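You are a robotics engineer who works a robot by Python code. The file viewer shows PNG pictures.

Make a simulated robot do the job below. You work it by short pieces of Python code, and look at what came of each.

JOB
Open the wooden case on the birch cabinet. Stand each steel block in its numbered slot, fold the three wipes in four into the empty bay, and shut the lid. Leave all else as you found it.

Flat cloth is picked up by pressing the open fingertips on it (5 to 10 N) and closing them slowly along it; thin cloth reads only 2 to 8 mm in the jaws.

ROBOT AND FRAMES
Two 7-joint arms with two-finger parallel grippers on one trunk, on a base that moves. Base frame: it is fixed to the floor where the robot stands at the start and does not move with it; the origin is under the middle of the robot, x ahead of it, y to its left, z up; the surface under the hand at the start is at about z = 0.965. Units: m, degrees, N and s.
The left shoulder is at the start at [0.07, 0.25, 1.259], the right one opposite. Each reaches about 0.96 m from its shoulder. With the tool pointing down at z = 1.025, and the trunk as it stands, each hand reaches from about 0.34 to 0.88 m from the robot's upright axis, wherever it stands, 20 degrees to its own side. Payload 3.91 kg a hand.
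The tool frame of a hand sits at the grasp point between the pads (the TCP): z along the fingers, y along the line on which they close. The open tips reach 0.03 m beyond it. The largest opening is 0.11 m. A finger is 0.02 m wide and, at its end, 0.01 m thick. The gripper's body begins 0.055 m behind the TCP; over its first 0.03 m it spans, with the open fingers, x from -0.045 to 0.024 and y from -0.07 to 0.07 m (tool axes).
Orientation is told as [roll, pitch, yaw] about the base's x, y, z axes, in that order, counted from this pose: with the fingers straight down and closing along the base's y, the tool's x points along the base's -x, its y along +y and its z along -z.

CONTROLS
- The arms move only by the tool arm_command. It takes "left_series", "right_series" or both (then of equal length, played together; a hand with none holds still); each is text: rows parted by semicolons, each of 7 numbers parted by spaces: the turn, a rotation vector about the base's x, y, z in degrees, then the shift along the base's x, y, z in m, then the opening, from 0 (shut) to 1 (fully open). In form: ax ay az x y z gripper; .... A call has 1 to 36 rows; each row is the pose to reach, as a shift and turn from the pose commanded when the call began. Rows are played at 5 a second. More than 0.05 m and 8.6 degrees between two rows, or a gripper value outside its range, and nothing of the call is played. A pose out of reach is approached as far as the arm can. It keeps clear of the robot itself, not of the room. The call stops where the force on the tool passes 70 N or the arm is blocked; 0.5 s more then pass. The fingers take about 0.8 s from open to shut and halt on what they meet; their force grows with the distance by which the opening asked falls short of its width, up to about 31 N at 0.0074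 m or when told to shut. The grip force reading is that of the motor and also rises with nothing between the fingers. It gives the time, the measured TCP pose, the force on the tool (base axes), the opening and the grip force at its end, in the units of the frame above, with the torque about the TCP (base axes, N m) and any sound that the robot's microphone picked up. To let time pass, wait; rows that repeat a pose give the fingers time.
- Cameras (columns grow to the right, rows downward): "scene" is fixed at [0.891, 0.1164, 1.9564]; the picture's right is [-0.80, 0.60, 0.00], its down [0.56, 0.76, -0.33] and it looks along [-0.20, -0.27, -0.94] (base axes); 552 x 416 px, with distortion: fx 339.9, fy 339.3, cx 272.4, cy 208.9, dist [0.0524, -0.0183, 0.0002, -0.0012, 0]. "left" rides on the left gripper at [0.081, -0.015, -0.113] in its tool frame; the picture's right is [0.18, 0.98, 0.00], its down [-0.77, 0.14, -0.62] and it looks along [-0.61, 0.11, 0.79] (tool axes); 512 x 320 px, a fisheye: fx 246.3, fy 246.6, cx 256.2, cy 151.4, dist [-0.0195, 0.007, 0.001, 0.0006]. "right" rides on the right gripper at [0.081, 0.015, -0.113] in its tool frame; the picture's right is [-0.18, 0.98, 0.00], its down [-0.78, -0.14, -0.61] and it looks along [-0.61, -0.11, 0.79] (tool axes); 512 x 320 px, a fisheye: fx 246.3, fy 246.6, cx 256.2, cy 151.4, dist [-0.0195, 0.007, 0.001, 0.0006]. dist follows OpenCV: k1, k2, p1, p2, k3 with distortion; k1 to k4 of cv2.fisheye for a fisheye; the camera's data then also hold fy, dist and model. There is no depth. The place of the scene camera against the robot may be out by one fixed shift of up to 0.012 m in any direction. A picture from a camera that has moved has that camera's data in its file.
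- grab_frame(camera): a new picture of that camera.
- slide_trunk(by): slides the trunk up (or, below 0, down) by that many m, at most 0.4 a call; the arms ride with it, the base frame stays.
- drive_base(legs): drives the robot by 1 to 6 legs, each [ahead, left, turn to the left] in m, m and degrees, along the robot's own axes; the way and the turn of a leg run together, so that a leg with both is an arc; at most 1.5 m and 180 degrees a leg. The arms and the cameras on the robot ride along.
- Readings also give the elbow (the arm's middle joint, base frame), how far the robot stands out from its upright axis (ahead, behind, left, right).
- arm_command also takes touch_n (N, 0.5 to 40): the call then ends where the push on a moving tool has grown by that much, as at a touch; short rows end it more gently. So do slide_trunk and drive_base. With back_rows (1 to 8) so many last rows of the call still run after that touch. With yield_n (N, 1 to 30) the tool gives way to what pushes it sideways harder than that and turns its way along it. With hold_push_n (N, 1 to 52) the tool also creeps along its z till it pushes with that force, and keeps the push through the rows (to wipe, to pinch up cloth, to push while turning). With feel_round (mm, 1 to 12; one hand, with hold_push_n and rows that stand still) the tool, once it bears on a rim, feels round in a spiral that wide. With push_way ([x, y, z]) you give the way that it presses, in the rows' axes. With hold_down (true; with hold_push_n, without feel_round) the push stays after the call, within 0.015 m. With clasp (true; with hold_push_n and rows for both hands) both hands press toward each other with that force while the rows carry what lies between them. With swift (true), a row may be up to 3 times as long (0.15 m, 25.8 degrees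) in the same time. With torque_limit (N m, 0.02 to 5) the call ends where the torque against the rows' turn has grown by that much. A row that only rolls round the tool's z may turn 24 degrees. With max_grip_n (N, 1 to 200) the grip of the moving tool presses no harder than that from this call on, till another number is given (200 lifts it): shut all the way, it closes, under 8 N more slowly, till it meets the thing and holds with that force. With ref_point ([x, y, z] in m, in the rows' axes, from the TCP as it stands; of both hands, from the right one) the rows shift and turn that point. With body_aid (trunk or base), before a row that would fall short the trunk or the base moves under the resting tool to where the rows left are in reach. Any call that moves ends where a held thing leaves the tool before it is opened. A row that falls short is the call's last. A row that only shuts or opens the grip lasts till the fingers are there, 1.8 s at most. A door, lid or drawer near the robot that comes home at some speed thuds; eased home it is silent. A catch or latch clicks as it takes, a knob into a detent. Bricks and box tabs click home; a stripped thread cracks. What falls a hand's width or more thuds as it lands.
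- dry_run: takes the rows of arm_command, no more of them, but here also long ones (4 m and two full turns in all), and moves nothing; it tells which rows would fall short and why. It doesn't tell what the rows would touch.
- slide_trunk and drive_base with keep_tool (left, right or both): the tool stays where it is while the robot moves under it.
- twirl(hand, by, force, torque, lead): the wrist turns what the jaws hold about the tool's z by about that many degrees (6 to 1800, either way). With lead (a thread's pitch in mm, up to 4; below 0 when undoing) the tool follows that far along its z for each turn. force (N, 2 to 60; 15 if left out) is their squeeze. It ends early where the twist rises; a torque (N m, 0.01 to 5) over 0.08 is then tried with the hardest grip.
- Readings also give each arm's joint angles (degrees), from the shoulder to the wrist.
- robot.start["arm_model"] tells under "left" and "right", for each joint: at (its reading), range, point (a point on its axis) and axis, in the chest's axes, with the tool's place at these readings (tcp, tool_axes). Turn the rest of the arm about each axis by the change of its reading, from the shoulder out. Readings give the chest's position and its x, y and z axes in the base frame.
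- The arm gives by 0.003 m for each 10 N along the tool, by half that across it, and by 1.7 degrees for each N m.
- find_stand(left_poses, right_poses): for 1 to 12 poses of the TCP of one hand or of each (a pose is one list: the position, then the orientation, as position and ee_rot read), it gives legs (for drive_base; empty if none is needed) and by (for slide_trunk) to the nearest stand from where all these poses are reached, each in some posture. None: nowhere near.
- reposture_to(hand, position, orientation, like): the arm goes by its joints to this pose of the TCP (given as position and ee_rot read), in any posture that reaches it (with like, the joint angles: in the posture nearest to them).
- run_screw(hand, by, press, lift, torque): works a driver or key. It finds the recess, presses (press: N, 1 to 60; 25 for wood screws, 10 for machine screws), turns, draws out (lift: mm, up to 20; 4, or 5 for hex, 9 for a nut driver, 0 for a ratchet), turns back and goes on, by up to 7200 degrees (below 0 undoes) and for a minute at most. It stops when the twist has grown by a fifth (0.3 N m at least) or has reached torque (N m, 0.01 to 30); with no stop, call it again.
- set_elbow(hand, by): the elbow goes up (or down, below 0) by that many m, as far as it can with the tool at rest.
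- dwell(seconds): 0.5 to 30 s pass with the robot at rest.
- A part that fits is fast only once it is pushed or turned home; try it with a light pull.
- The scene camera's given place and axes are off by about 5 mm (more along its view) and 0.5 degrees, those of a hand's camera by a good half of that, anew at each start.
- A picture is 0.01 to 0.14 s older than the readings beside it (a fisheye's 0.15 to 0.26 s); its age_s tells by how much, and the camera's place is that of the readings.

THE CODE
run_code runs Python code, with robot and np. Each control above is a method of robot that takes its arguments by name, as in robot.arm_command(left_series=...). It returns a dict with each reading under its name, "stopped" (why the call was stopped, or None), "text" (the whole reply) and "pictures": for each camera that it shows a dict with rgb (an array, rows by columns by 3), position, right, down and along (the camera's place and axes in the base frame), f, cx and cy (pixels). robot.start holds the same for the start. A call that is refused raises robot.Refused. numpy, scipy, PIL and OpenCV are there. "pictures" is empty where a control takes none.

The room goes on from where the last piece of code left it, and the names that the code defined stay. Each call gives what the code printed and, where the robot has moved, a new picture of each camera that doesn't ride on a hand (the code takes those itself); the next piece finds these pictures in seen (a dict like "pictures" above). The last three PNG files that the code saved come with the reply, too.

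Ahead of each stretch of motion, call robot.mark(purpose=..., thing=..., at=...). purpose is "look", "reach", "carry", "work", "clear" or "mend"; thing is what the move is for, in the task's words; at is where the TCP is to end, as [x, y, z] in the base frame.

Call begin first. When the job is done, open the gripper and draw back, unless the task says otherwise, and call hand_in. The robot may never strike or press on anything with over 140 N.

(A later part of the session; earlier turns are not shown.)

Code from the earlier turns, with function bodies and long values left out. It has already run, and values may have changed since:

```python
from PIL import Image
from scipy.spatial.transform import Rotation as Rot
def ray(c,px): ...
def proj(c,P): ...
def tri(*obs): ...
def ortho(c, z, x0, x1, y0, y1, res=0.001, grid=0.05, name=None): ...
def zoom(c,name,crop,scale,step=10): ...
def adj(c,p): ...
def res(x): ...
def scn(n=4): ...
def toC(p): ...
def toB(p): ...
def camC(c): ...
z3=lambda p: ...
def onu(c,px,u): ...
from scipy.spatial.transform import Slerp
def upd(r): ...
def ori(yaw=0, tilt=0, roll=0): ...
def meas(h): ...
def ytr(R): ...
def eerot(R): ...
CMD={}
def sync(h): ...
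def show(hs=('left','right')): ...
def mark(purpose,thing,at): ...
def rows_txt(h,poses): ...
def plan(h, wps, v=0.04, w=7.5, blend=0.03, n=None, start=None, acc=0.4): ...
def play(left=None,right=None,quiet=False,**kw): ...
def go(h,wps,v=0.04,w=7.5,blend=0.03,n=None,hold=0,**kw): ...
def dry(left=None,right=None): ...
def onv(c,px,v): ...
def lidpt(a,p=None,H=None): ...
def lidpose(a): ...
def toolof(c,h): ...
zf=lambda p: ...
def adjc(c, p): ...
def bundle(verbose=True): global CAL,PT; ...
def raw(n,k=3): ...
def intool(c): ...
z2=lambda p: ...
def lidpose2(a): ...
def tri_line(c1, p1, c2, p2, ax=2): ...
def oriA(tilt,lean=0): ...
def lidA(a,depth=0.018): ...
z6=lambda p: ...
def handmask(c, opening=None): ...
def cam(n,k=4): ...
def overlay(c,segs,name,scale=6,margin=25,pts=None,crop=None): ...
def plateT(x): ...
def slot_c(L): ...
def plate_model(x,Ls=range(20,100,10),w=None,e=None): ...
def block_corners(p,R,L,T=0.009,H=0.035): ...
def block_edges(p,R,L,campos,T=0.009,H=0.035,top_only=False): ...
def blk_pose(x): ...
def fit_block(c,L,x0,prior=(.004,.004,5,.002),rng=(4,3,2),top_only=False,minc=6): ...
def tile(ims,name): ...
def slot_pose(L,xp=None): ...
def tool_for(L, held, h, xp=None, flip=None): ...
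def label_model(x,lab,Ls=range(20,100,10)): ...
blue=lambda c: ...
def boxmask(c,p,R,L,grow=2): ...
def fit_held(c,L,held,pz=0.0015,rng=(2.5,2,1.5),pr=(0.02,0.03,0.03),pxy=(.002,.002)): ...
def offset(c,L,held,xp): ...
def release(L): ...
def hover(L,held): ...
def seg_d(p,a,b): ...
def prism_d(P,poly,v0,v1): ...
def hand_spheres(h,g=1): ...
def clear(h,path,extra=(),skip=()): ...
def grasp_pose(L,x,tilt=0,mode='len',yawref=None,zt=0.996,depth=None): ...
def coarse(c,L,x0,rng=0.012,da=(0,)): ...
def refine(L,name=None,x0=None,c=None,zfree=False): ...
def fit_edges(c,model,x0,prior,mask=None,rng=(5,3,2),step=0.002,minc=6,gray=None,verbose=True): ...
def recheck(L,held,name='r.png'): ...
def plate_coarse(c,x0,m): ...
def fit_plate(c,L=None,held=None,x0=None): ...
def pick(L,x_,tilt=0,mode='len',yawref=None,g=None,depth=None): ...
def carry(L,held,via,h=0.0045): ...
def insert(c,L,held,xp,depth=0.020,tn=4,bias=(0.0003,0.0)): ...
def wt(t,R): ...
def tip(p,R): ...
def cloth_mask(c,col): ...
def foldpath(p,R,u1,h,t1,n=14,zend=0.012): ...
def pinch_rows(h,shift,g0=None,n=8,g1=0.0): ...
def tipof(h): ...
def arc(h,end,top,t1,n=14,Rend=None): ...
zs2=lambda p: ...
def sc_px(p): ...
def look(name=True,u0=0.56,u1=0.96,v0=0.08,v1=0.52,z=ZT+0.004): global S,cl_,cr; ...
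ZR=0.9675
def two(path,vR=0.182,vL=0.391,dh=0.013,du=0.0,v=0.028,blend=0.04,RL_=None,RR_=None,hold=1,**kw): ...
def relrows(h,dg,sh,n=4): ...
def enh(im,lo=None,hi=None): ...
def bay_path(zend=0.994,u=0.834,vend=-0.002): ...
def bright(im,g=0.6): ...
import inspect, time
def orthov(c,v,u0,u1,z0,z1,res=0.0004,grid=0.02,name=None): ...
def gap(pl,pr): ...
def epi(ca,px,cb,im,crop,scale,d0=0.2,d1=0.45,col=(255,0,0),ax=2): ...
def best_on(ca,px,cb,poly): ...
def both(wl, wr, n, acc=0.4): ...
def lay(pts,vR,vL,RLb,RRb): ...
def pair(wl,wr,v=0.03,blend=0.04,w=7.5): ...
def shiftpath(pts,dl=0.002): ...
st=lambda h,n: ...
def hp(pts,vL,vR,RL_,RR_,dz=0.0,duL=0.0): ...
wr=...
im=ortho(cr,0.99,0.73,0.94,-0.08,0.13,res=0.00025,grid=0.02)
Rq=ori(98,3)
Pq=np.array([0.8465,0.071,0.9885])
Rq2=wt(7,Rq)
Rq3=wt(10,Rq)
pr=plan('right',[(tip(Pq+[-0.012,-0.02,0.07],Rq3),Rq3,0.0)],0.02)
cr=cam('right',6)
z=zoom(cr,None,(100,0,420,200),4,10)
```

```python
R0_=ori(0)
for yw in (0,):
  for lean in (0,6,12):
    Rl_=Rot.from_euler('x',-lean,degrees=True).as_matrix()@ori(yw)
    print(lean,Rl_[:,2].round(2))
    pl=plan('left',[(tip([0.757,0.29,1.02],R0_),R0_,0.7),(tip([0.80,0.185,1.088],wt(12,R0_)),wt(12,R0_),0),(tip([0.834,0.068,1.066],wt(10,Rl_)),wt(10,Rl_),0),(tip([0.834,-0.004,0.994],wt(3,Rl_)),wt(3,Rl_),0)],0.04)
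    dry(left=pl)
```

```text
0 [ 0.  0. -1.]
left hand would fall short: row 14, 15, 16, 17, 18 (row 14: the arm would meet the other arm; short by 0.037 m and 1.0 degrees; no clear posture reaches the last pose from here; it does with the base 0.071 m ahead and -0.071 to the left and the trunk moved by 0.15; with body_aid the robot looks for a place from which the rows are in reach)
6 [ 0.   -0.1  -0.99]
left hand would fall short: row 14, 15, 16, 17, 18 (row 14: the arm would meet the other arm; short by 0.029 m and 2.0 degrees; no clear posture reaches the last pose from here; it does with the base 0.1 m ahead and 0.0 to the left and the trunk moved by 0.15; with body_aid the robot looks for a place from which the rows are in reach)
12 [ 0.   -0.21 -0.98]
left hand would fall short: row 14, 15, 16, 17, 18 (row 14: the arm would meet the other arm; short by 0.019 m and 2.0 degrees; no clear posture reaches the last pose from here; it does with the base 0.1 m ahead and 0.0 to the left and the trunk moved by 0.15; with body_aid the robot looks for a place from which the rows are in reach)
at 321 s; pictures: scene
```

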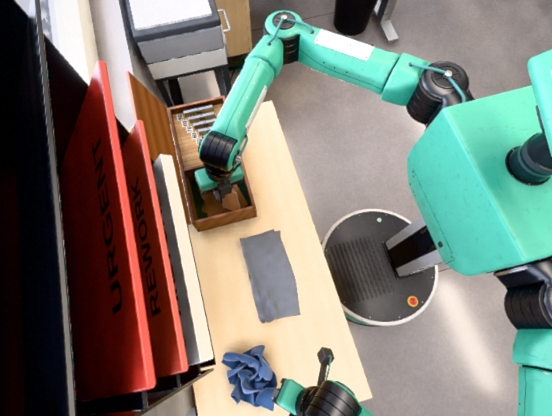

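```python
Rw=ori(100,15)
wr=[(tip([0.79,0.02,1.22],Rq3),Rq3,0),(tip([0.75,-0.01,1.37],Rw),Rw,0),(tip([0.64,-0.16,1.37],Rw),Rw,0)]
for lean in (0,8):
    Rl_=Rot.from_euler('x',-lean,degrees=True).as_matrix()@ori(0)
    pl=plan('left',[(tip([0.757,0.29,1.02],R0_),R0_,0.7),(tip([0.80,0.185,1.088],wt(12,R0_)),wt(12,R0_),0),(tip([0.834,0.068,1.066],wt(10,Rl_)),wt(10,Rl_),0),(tip([0.834,-0.004,0.994],wt(3,Rl_)),wt(3,Rl_),0)],0.04)
    pr=plan('right',wr,0.045);pr+=[pr[-1]]*(len(pl)-len(pr))
    print(lean,len(pl),len(pr));dry(left=pl,right=pr[:len(pl)]);clear('left',pl);clear('right',pr)
```

```text
0 18 18
left hand would fall short: row 17, 18 (row 17: joint 2 at its end (1 is at the shoulder); short by 0.028 m and 2.0 degrees; no clear posture reaches the last pose from here; it does with the base 0.071 m ahead and -0.071 to the left and the trunk moved by 0.15; with body_aid the robot looks for a place from which the rows are in reach)
left 18 rows; clearance {'rack': (0.04, 13, (0, 0, -0.19)), 'lid': (0.044, 17, (-0.045, 0, -0.11)), 'case': (0.027, 17, (0.022, 0.07, -0.057))}
right 18 rows; clearance {'rack': (0.044, 1, (-0.022, -0.075, -0.125)), 'lid': (0.057, 0, (0.018, -0.075, -0.09))}
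8 18 18
left hand would fall short: row 18 (row 18: joint 2 at its end (1 is at the shoulder); short by 0.01 m and 1.0 degrees; no clear posture reaches the last pose from here; it does with the base 0.1 m ahead and 0.0 to the left and the trunk moved by 0.15; with body_aid the robot looks for a place from which the rows are in reach)
left 18 rows; clearance {'rack': (0.032, 14, (0, 0, -0.19)), 'lid': (0.044, 17, (-0.045, 0, -0.11)), 'case': (0.016, 17, (0.022, 0.07, -0.057))}
right 18 rows; clearance {'rack': (0.044, 1, (-0.022, -0.075, -0.125)), 'lid': (0.057, 0, (0.018, -0.075, -0.09))}
at 321 s; pictures: scene
```

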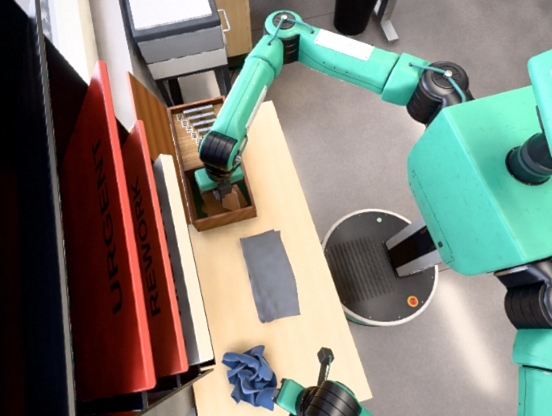

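```python
cl_blue=cam('left',16);S_blue=cam('scene',16)
Rw=ori(100,15)
wr=[(tip([0.80,0.025,1.20],Rq3),Rq3,0),(tip([0.755,0.02,1.365],Rw),Rw,0),(tip([0.68,0.26,1.365],Rw),Rw,0)]
RLw=ori(85,-85)
wl=[(tip([0.70,0.55,1.13],ori(70,-40)),ori(70,-40),0.4),(tip([0.68,0.45,1.13],RLw),RLw,0.36)]
pr=plan('right',wr,0.03,blend=0.05);pl=plan('left',wl,0.03,n=len(pr))
dry(left=pl,right=pr);clear('left',pl);clear('right',pr)
mark('mend','brown wipe (take it out to refold it evenly)',pr[-1][0])
play(left=pl,right=pr+[pr[-1]]*2)
time.sleep(3)
```

```text
every row is in reach
left 21 rows; clearance {}
right 21 rows; clearance {'rack': (0.044, 2, (-0.022, -0.075, -0.125)), 'lid': (0.054, 0, (0.018, -0.075, -0.09))}
left p [0.6823 0.4804 1.1298] ytr [ 89.9 -85.3   4.9] F [0.3 0.1 0. ] T [ 0.03 -0.01  0.  ] open 0.0406 gf 0.0 q [56.3, 70.0, -68.7, 113.0, 163.8, -52.9, 87.1] elb [0.41 0.9  1.19]
right p [0.6809 0.2515 1.3901] ytr [99.7 14.7  0.2] F [ 0.  -0.1 -0.1] T [ 0.01 -0.04 -0.01] open 0.0028 gf 30.9 q [119.8, 26.7, -80.7, 96.4, -53.8, 94.4, 158.0] elb [ 0.59 -0.13  1.45]
  t 326.6 stopped None ["left joints allow a turn about the tool's z of: [300.0, -80.0]", "right joints allow a turn about the tool's z of: [60.0, -340.0]"]
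at 327 s; pictures: scene
```

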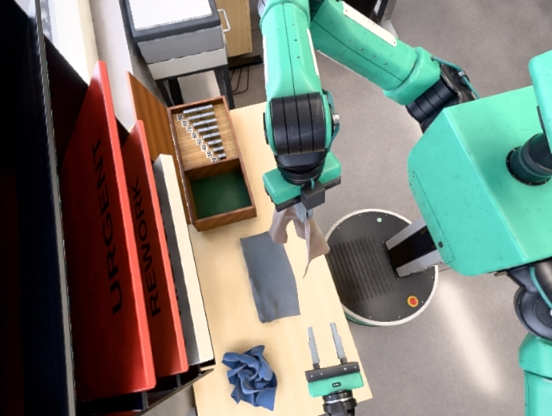

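```python
time.sleep(2.5)
cl_=cam('left',8);cr=cam('right',4);S=cam('scene',12)
c2=dict(cl_);c2['rgb']=enh(np.asarray(cl_['rgb']),10,200)
zoom(c2,'l.png',(150,0,340,170),6,10)
c4=dict(S);c4['rgb']=enh(np.asarray(S['rgb']),20,245)
zoom(c4,'s.png',(245,195,345,305),9,10);zoom(cr,'r.png',(130,0,380,160),4,10);
```

```text
at 330 s; pictures: l.png, s.png, r.png
```

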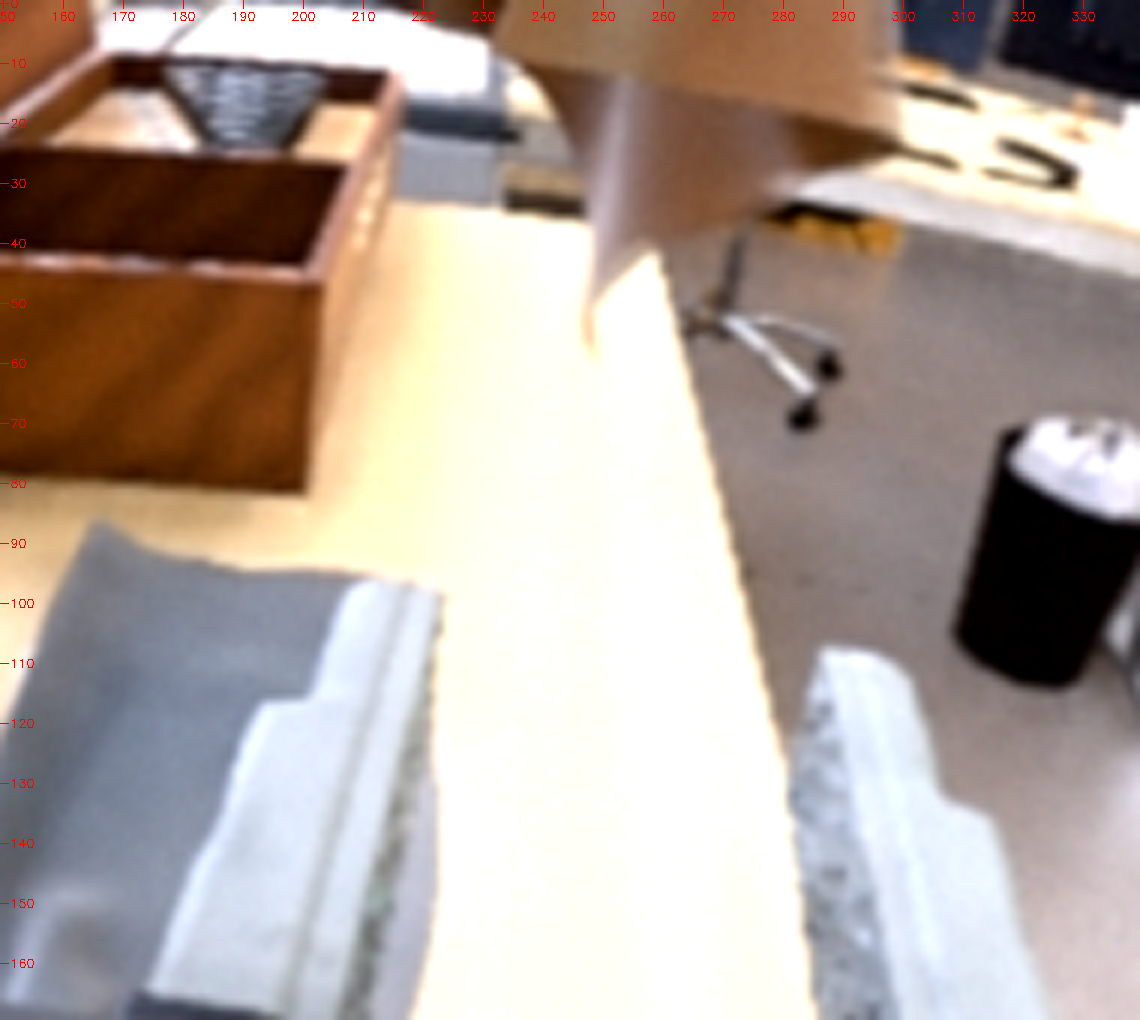

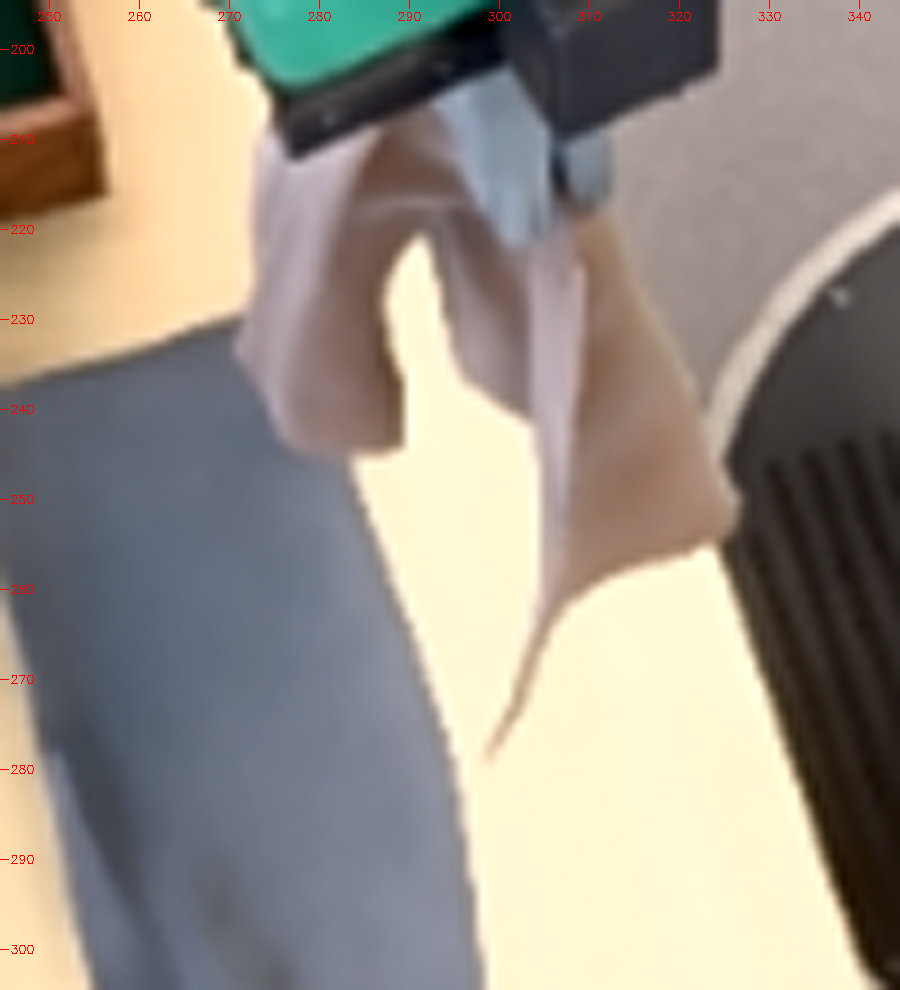

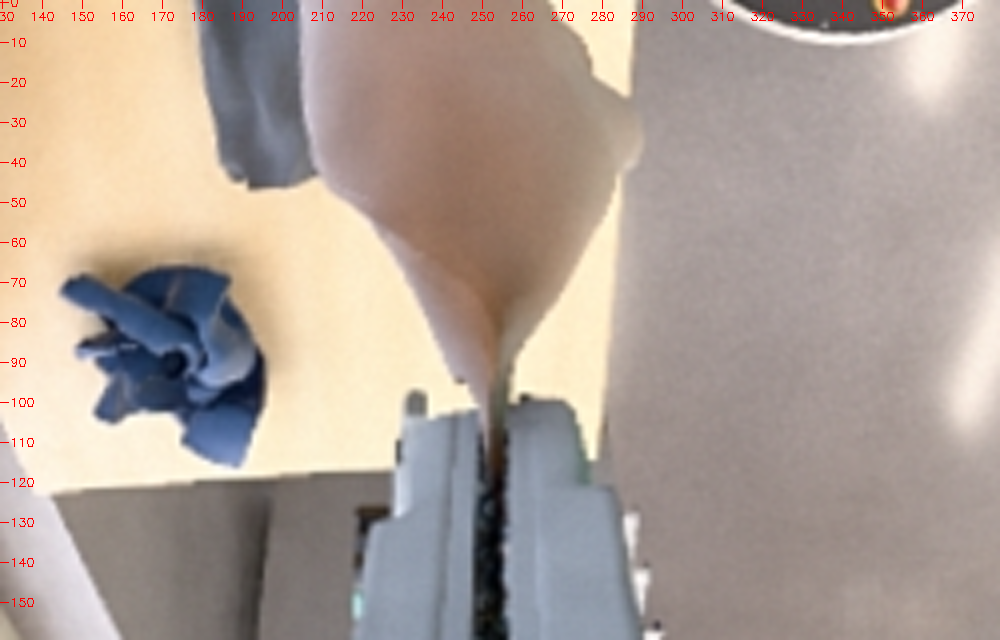

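```python
pB=tipof('right')
for px in [(231.5,8),(248,59)]:
    P,r_=tri((S,(298.5,279.6)),(cl_,px));print(px,P,r_,np.linalg.norm(P-pB))
low=[(298.5,279.6),(303,270),(306,263),(311,259.5),(318,256.5),(324,255),(326.5,252)]
for px in [(240,11),(255,12),(270,15),(285,19),(299,22)]: print('low',best_on(cl_,px,S,low))
for t in (0.28,0.32,0.36): P=np.array(cl_['position'])+ray(cl_,(248,59))*t;print(P,np.linalg.norm(P-pB),proj(S,P))
zoom(c2,'l.png',(215,0,315,70),10,10);
```

```text
(231.5, 8) [0.7042 0.3472 1.1752] [0.0009, 0.0009] 0.21022806546603076
(248, 59) [0.6888 0.342  1.1212] [0.0104, 0.0104] 0.25734106264202805
low (array([0.6948, 0.3362, 1.1713]), 0.0002)
low (array([0.678 , 0.3168, 1.169 ]), 0.0)
low (array([0.6605, 0.3103, 1.1673]), 0.0)
low (array([0.6428, 0.3082, 1.1656]), 0.0002)
low (array([0.6251, 0.3049, 1.165 ]), 0.0)
[0.6767 0.326  1.1157] 0.2579273891366125 [305.3144 271.0938]
[0.6728 0.289  1.101 ] 0.265682047754221 [301.7484 257.2454]
[0.669  0.252  1.0863] 0.27901140286899156 [298.4014 244.2422]
at 330 s; pictures: l.png
```

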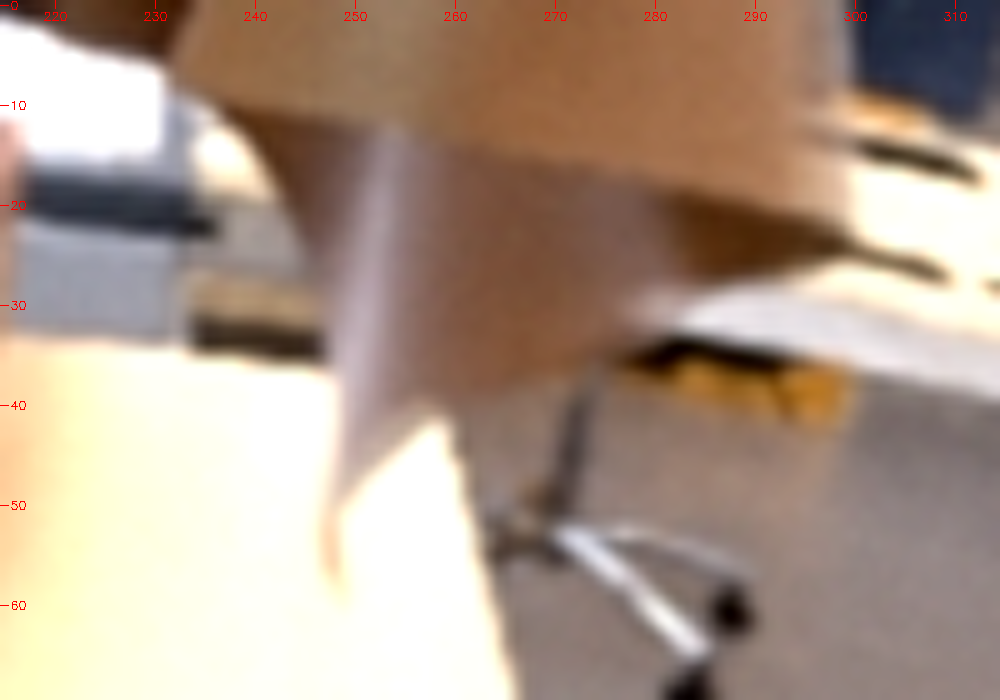

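```python
PC=tri((S,(298.5,279.6)),(cl_,(231.5,8)))[0]
RLg=ori(56,-76);d=RLg[:,2]
Gc=PC+np.array([-0.65,-0.76,-0.15])*0.010+np.array([-0.1,-0.35,0.93])*0.011
pl=plan('left',[(tip(Gc-0.04*d,RLg),RLg,0.36)],0.025)
dry(left=pl);clear('left',pl);gap(pl,[(CMD['right'][0],CMD['right'][1],0)]*len(pl))
mark('mend','brown wipe (second corner)',tip(Gc+0.012*d,RLg))
play(left=pl+[pl[-1]]*2)
cl_=cam('left',8);S=cam('scene',12)
c2=dict(cl_);c2['rgb']=enh(np.asarray(cl_['rgb']),10,200)
zoom(c2,'l.png',(170,0,340,170),6,10)
c4=dict(S);c4['rgb']=enh(np.asarray(S['rgb']),20,245)
zoom(c4,'s.png',(260,230,340,310),11,10);
```

```text
every row is in reach
left 7 rows; clearance {'rack': (0.03, 6, (0, 0, -0.19))}
hand gap (np.float64(0.189), 6, (0, 0, 0.02), (0, 0, 0.02)) tips [0.295, 0.278, 0.26, 0.244, 0.228, 0.212, 0.206]
left p [0.7345 0.3921 1.1979] ytr [ 56.2 -76.3   0.3] F [0.1 0.3 0. ] T [-0.04  0.    0.01] open 0.0406 gf 0.1 q [69.3, 42.6, -62.8, 92.9, 149.1, -82.7, 105.5] elb [0.56 0.79 1.17]
  t 332.9 stopped None ["left joints allow a turn about the tool's z of: [300.0, -80.0]"]
at 333 s; pictures: scene, l.png, s.png
```

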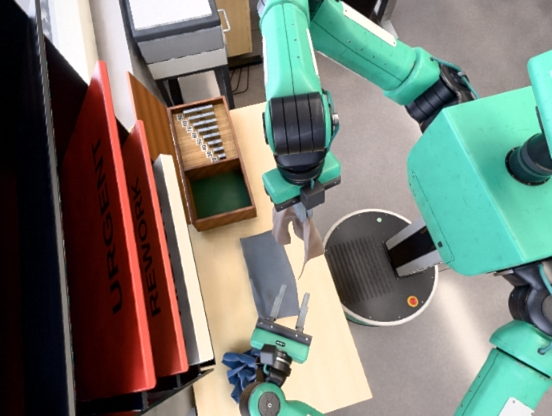

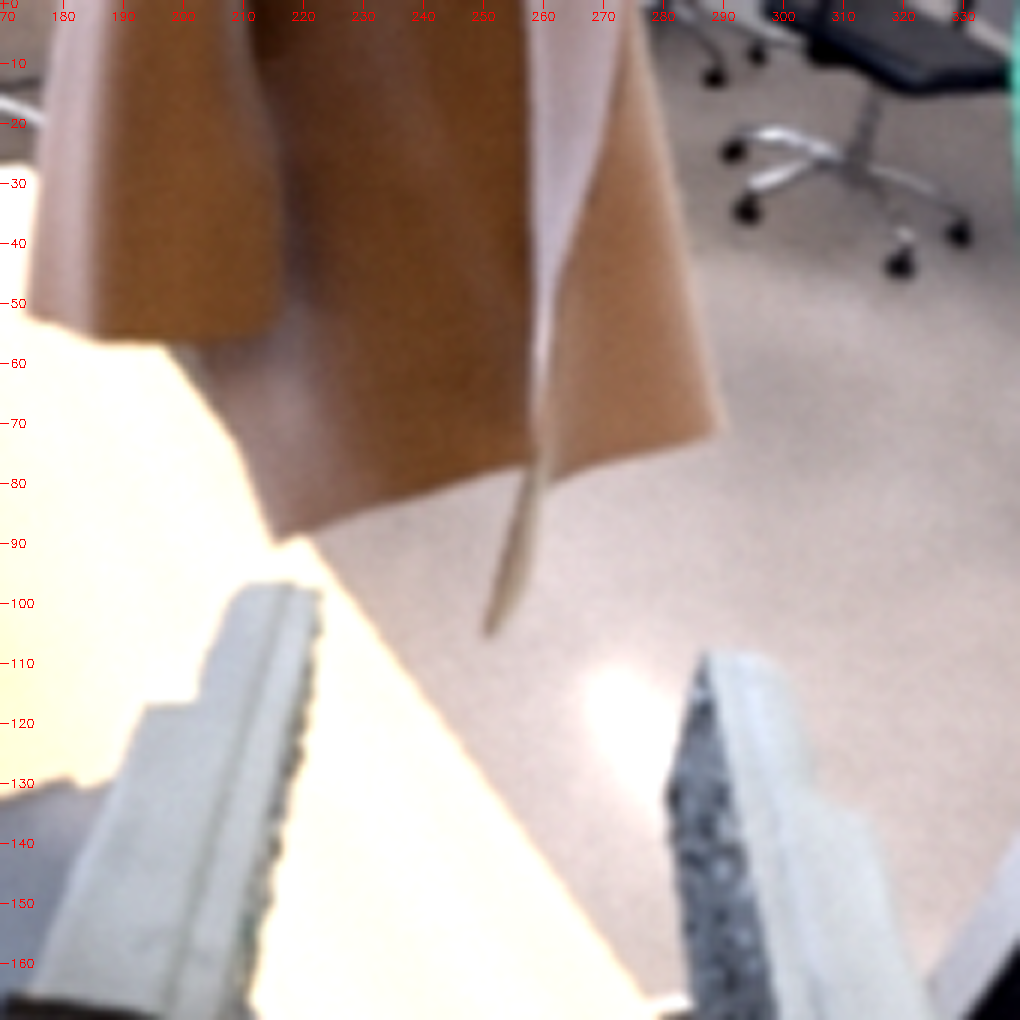

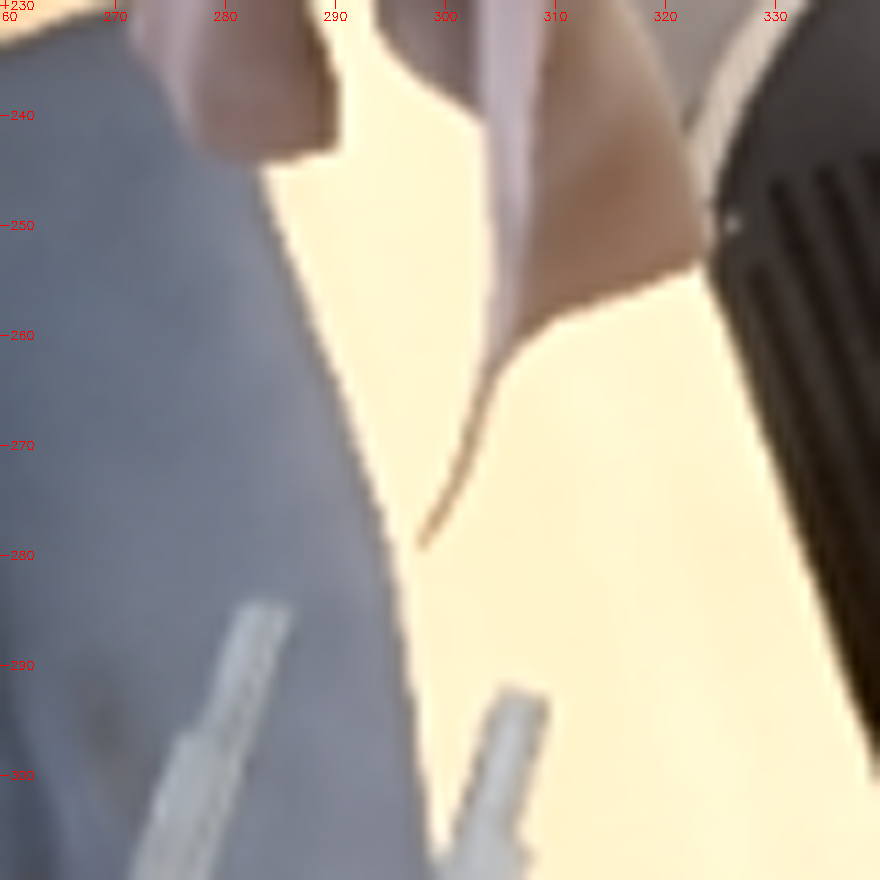

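```python
PC,res_=tri((S,(297.6,279.3)),(cl_,(250.5,105.5)));print(PC,res_)
p,R=meas('left');t_=R.T@(PC-p);print(t_)
dv=np.array([t_[0]+0.011,t_[1]+0.004,t_[2]-0.008]);print(dv)
tgt=p+R@dv
pl=plan('left',[(p+R@(dv*[0.9,0.9,0.45]),RLg,0.32),(tgt,RLg,0.26)],0.016)
play(left=pl+[pl[-1]],quiet=True)
play(left=[(tgt,RLg,0.0)]*2)
cl_=cam('left',4)
c2=dict(cl_);c2['rgb']=enh(np.asarray(cl_['rgb']),10,200)
zoom(c2,'l.png',(170,20,340,190),5,10)
pB=tipof('right');pC=tipof('left');print(np.linalg.norm(pB-pC))
def swing(pBe,RRt,RLt,L1,n=16,hold='right'):
    # 'hold' is the hand that holds the wipe from above; the other one arcs up level with it
    oth='left' if hold=='right' else 'right'
    Rt={'right':RRt,'left':RLt}
    pB=tipof(hold);pC=tipof(oth)
    slB=Slerp([0,1],Rot.from_matrix([CMD[hold][1],Rt[hold]]));slC=Slerp([0,1],Rot.from_matrix([CMD[oth][1],Rt[oth]]))
    d0=pC-pB;L0=np.linalg.norm(d0);d0/=L0;d1=np.array([0,1.0 if hold=='right' else -1.0,0]);ang=np.arccos(d0@d1)
    W={'left':[],'right':[]}
    for s in np.linspace(0,1,9)[1:]:
        b=pB+(np.array(pBe)-pB)*[s,s,s**2.5]
        dd=(np.sin((1-s)*ang)*d0+np.sin(s*ang)*d1)/np.sin(ang)
        c=b+dd*np.interp(s,[0,0.25,0.7,1],[L0,min(L0,L1)-0.008,min(L0,L1)-0.008,L1])
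        Rb_=slB(s).as_matrix();Rc_=slC(s).as_matrix()
        W[hold].append((tip(b,Rb_),Rb_,0));W[oth].append((tip(c,Rc_),Rc_,0))
    return both(W['left'],W['right'],n)
RRt=ori(92,32);RLt=ori(80,-25)
pl,pr=swing([0.775,0.445,ZR+0.27],wt(25,RRt),wt(25,RLt),0.185,n=18)
dry(left=pl,right=pr);clear('left',pl);clear('right',pr);gap(pl,pr)
wl,wr=lay([(0.79,0.25,32),(0.778,0.222,32),(0.73,0.172,28),(0.645,0.085,20),(0.595,0.03,14),(0.585,0.025,12)],0.445,0.64,RLt,RRt)
dry(left=pl[::3]+wl,right=pr[::3]+wr)
```

```text
[0.7064 0.3466 1.1764] [0.0007, 0.0007]
[-0.0082 -0.0023  0.057 ]
[0.0028 0.0017 0.049 ]
left p [0.7056 0.3535 1.1858] ytr [ 56.4 -76.5   0.6] F [ 0.4  0.3 -0.1] T [-0.07  0.01  0.  ] open 0.0019 gf 30.7 q [67.4, 41.2, -63.6, 98.7, 146.9, -76.2, 107.4] elb [0.57 0.78 1.15]
  t 335.6 stopped None ["left joints allow a turn about the tool's z of: [300.0, -80.0]"]
0.1960638388688694
every row is in reach
left 18 rows; clearance {'rack': (0.037, 0, (0, 0, -0.19))}
right 18 rows; clearance {'rack': (0.059, 14, (0.018, -0.075, -0.09))}
hand gap (np.float64(0.152), 3, (0.081, -0.015, -0.113), (0, 0, 0.02)) tips [0.194, 0.19, 0.186, 0.181, 0.177, 0.176, 0.177, 0.176, 0.177, 0.176, 0.177, 0.177, 0.178, 0.179, 0.181, 0.183, 0.184, 0.185]
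every row is in reach
at 336 s; pictures: scene, l.png
```

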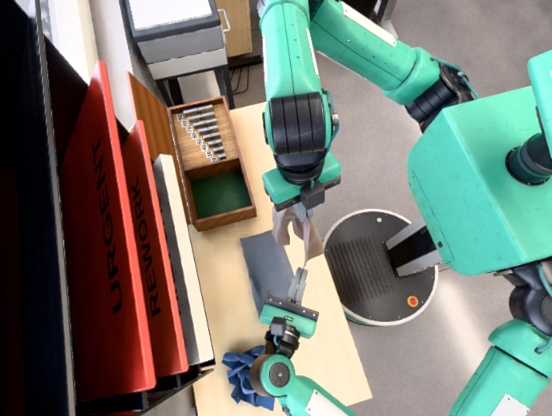

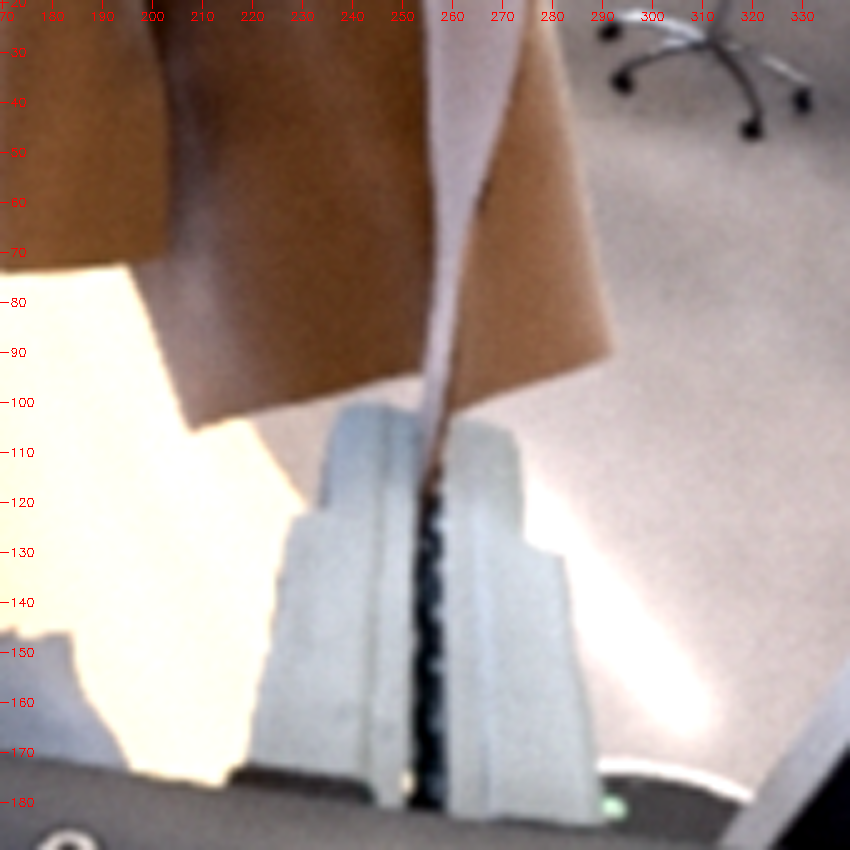

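```python
RRt=ori(92,45);RLt=ori(80,-25)
pl,pr=swing([0.775,0.452,ZR+0.275],wt(25,RRt),wt(25,RLt),0.181,n=18)
dry(left=pl,right=pr);clear('left',pl);clear('right',pr)
mark('mend','brown wipe (spread and lay it flat)',pl[-1][0])
play(left=pl+[pl[-1]]*2,right=pr)
time.sleep(2)
cl_=cam('left',3);cr=cam('right',3);S=cam('scene',3)
zoom(cl_,'l.png',(130,0,400,170),4,10);zoom(cr,'r.png',(120,0,390,190),4,10);zoom(S,'s.png',(200,250,380,416),5,20);
```

```text
every row is in reach
left 18 rows; clearance {'rack': (0.037, 0, (0, 0, -0.19))}
right 18 rows; clearance {'rack': (0.054, 13, (0.018, -0.075, -0.09))}
left p [0.7652 0.6469 1.2649] ytr [ 70.1 -18.6 -25.8] F [-0.4  0.1 -0.2] T [ 0.01 -0.01  0.01] open 0.0019 gf 31.2 q [88.3, 71.7, -62.6, 105.9, 105.9, -84.7, 111.7] elb [0.42 0.9  1.27]
right p [0.7667 0.4303 1.2581] ytr [114.3  38.9 -32.6] F [-0.2 -0.1  0.1] T [-0.02  0.02 -0.01] open 0.0028 gf 31.1 q [103.8, 17.1, -88.4, 100.2, -91.7, 46.0, 166.9] elb [ 0.65 -0.07  1.36]
  t 339.7 stopped None ["left joints allow a turn about the tool's z of: [280.0, -60.0]", "right joints allow a turn about the tool's z of: [0.0, -330.0]"]
at 341 s; pictures: scene, l.png, r.png, s.png
```

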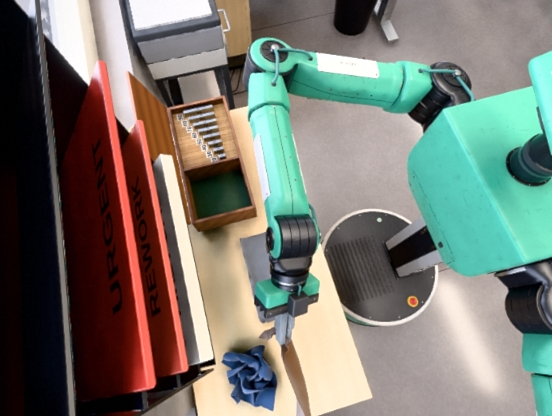

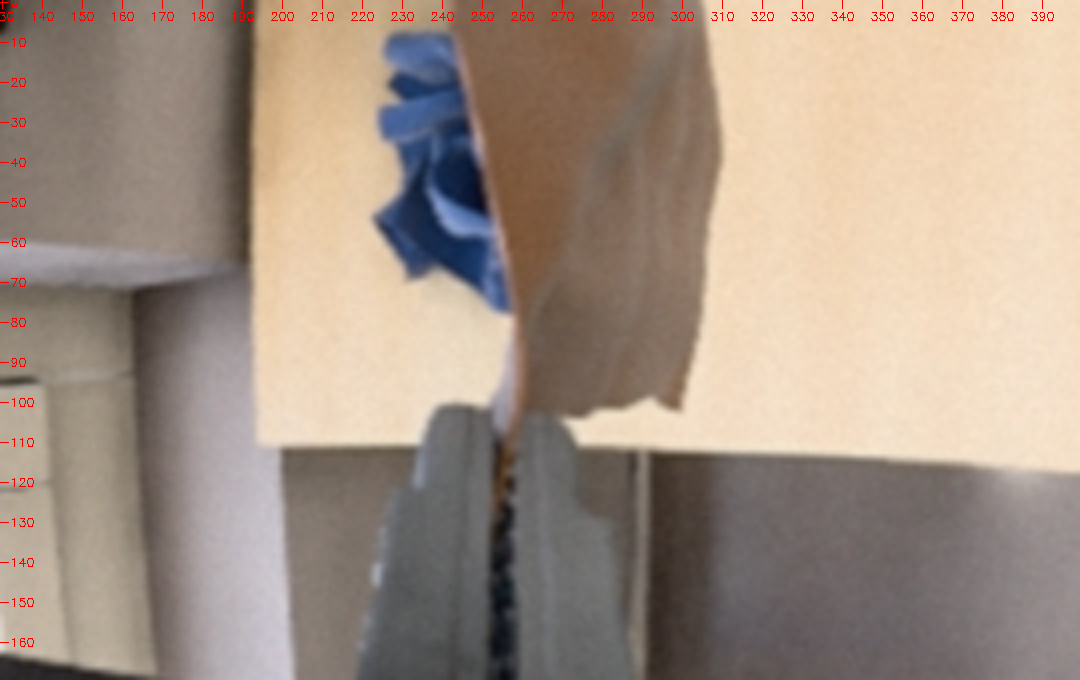

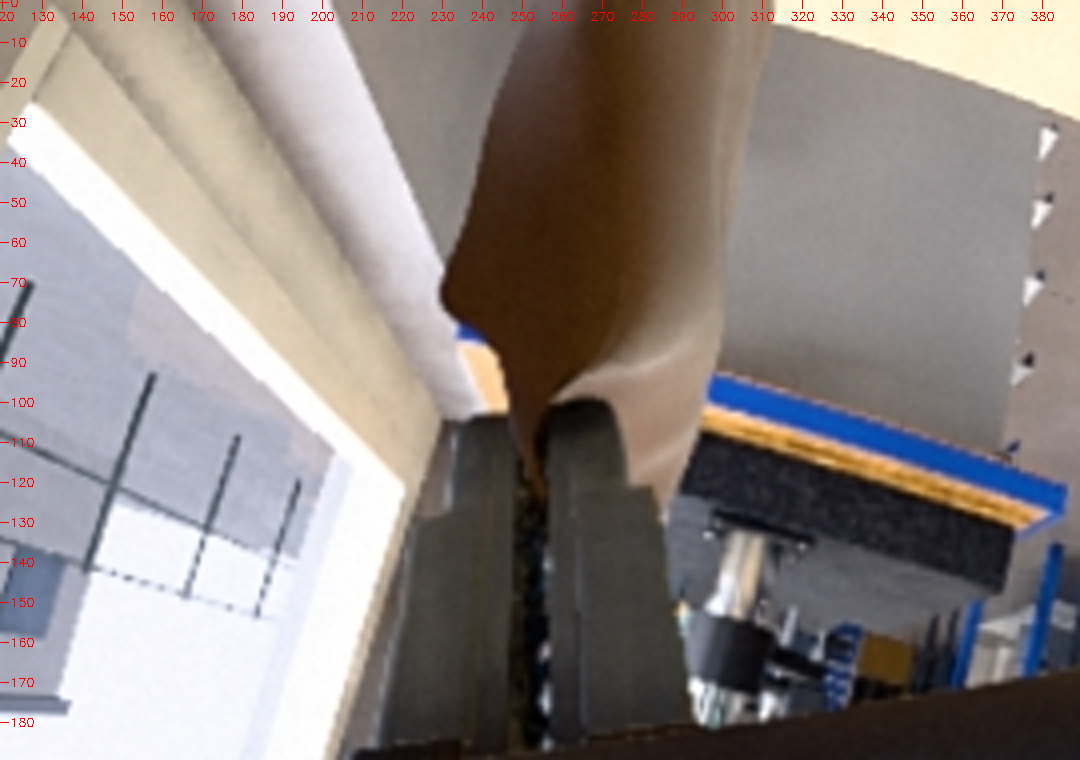

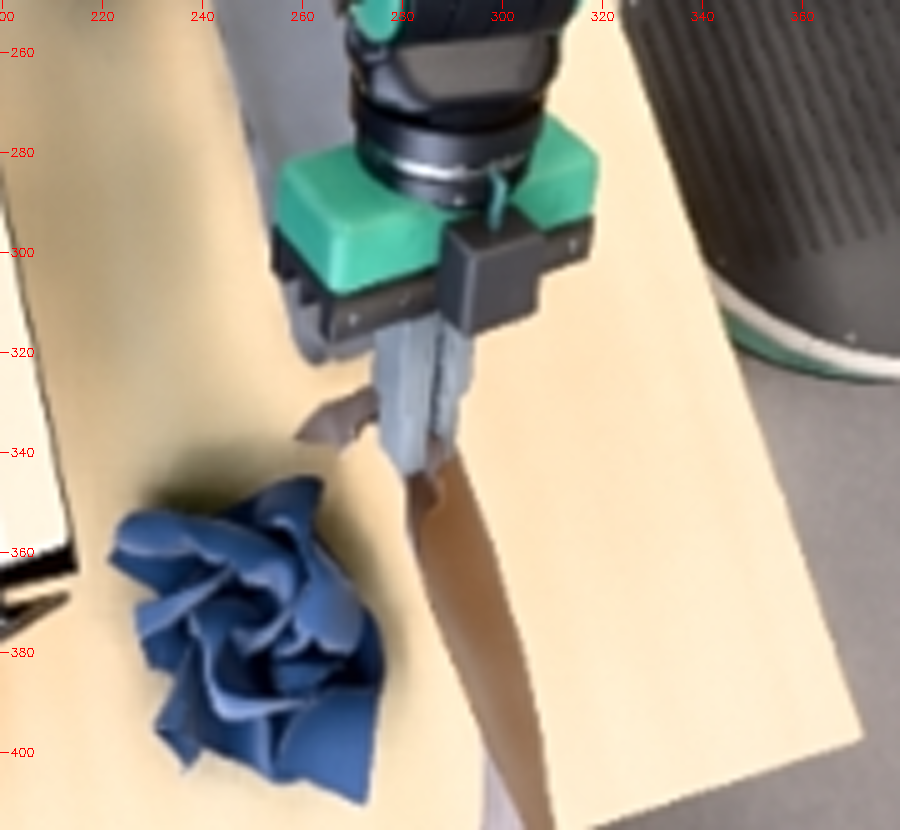

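```python
p,R=CMD['right']
pr=plan('right',[(p+[0,-0.028,0],R,0)],0.005,acc=1.0)
play(right=pr,touch_n=2)
show(('left',));print(tipof('left'),tipof('right'))
time.sleep(1)
cl_=cam('left',3);S=cam('scene',3)
zoom(cl_,'l.png',(130,0,400,170),4,10);zoom(S,'s.png',(200,250,380,416),5,20);
```

```text
right p [0.7668 0.4155 1.2582] ytr [114.3  39.  -32.6] F [-0.   1.2  0.2] T [0.04 0.03 0.04] open 0.0028 gf 30.7 q [103.4, 19.3, -88.0, 101.7, -91.2, 46.3, 166.0] elb [ 0.64 -0.08  1.36]
  t 342.8 stopped stopped in row 5 (right hand): the force on the tool changed by as much as was asked; the commanded pose now lies on the row's line, as far along as the tool got ["right joints allow a turn about the tool's z of: [0.0, -330.0]", "stopped in row 5 (right hand): the force on the tool changed by as much as was asked; the commanded pose now lies on the row's line, as far along as the tool got"]
left p [0.7657 0.6464 1.2642] ytr [ 70.1 -18.7 -25.8] F [-0.2 -1.1 -0.3] T [ 0.   -0.01  0.  ] open 0.0019 gf 31.0 q [88.3, 71.7, -62.6, 105.9, 105.9, -84.5, 111.7] elb [0.42 0.9  1.27]
  t 342.8 stopped stopped in row 5 (right hand): the force on the tool changed by as much as was asked; the commanded pose now lies on the row's line, as far along as the tool got ["right joints allow a turn about the tool's z of: [0.0, -330.0]", "stopped in row 5 (right hand): the force on the tool changed by as much as was asked; the commanded pose now lies on the row's line, as far along as the tool got"]
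[0.775  0.633  1.2425] [0.775  0.4367 1.2386]
at 345 s; pictures: scene, l.png, s.png
```

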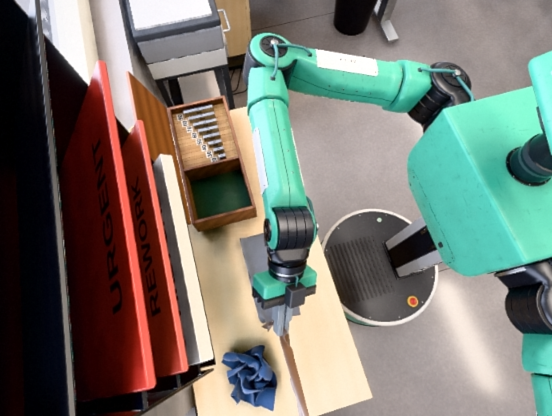

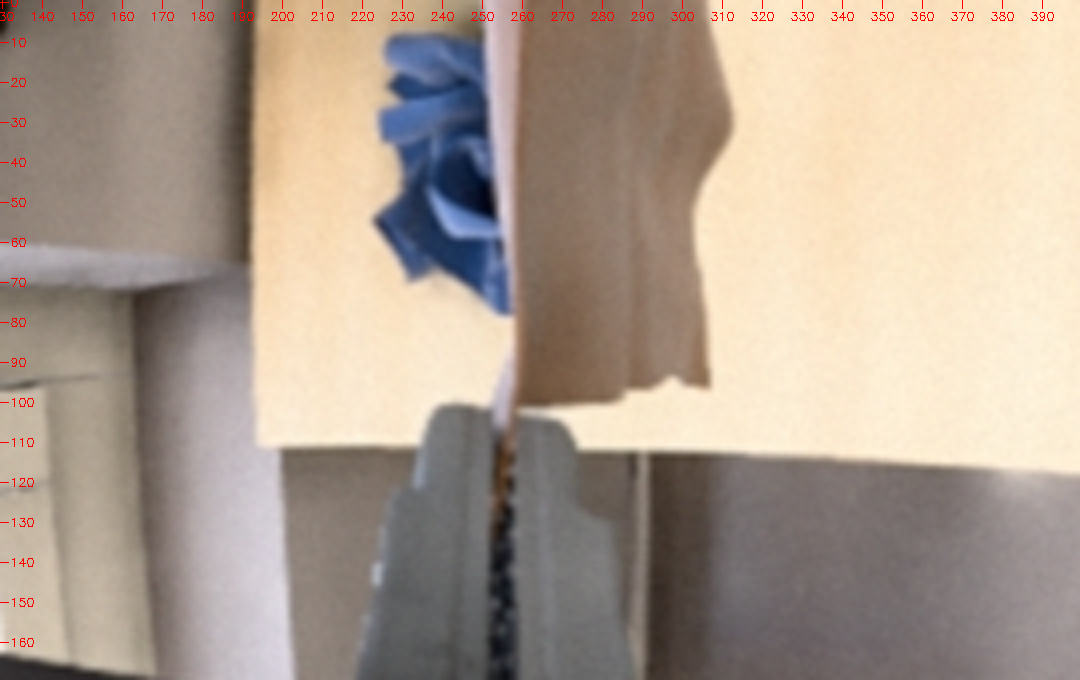

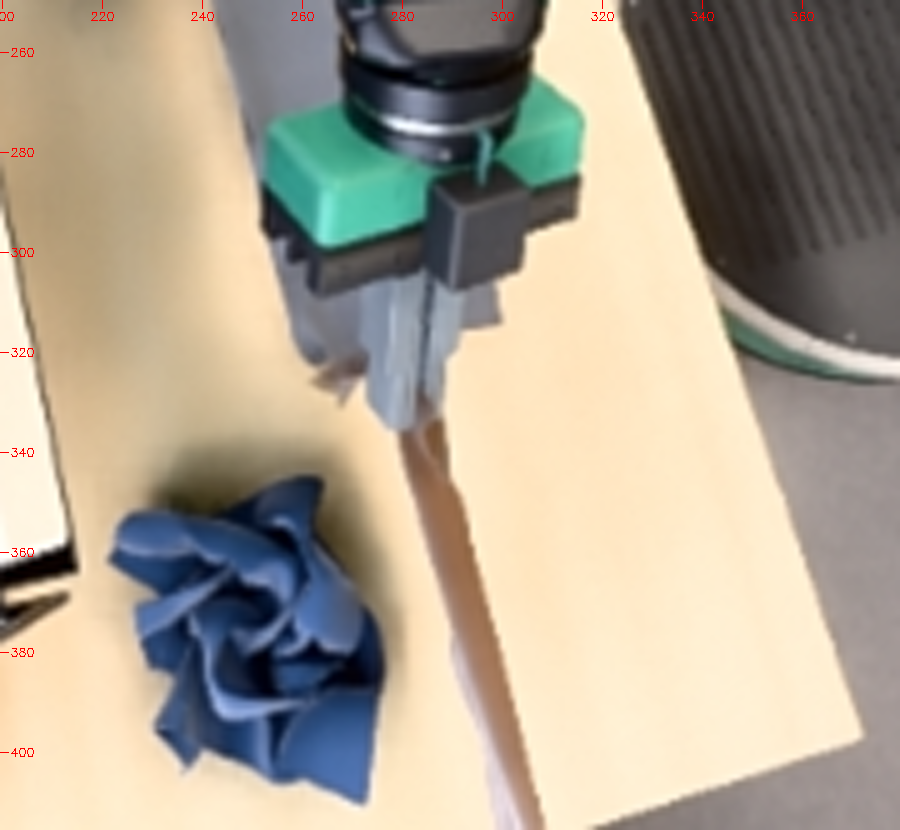

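```python
wl,wr=lay([(0.80,0.258,30),(0.792,0.222,30),(0.745,0.172,27),(0.655,0.085,20),(0.59,0.028,14)],0.459,0.655,RLt,RRt)
pl,pr=pair(wl,wr,v=0.022,blend=0.025)
dry(left=pl,right=pr);clear('left',pl);clear('right',pr)
```

```text
every row is in reach
left 18 rows; clearance {}
right 18 rows; clearance {'rack': (0.046, 1, (0.018, -0.075, -0.09)), 'top': (0.047, 17, (0.081, 0.015, -0.113))}
at 345 s; pictures: scene
```

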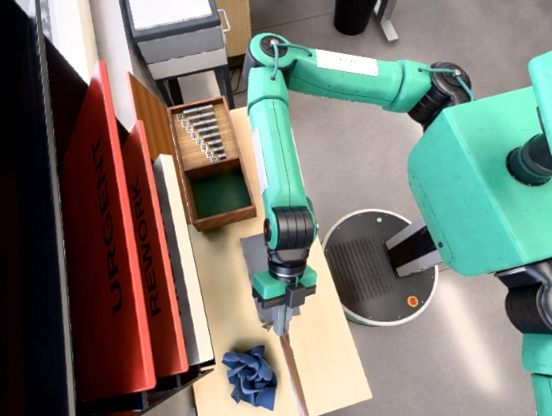

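```python
mark('mend','brown wipe (spread and lay it flat)',pl[-1][0])
play(left=pl+[pl[-1]]*2,right=pr)
look(True,0.52,0.94,0.32,0.72)
```

```text
left p [0.6326 0.6686 1.0581] ytr [ 72.2 -21.1 -19.5] F [-0.1 -1.1 -0.4] T [-0.03 -0.03 -0.01] open 0.0019 gf 31.3 q [66.6, 93.7, -74.4, 126.3, 102.5, -58.8, 103.6] elb [0.27 0.93 1.27]
right p [0.6344 0.4382 1.0618] ytr [109.3  41.4 -25.6] F [-0.2  1.2  0. ] T [ 0.04 -0.06 -0.01] open 0.0028 gf 31.1 q [53.5, 12.1, -68.6, 119.1, -133.6, 70.8, 172.8] elb [ 0.59 -0.04  1.04]
  t 348.2 stopped stopped in row 16 (right hand): the arm was blocked (forearm on something outside); the commanded pose is now the measured one ["left joints allow a turn about the tool's z of: [270.0, -60.0]", "right joints allow a turn about the tool's z of: [30.0, -360.0]", 'the right forearm leant on something, up to 25 N', 'stops so far: 1', 'stopped in row 16 (right hand): the arm was blocked (forearm on something outside); the commanded pose is now the measured one']
at 348 s; pictures: scene, s.png, l.png, r.png
```

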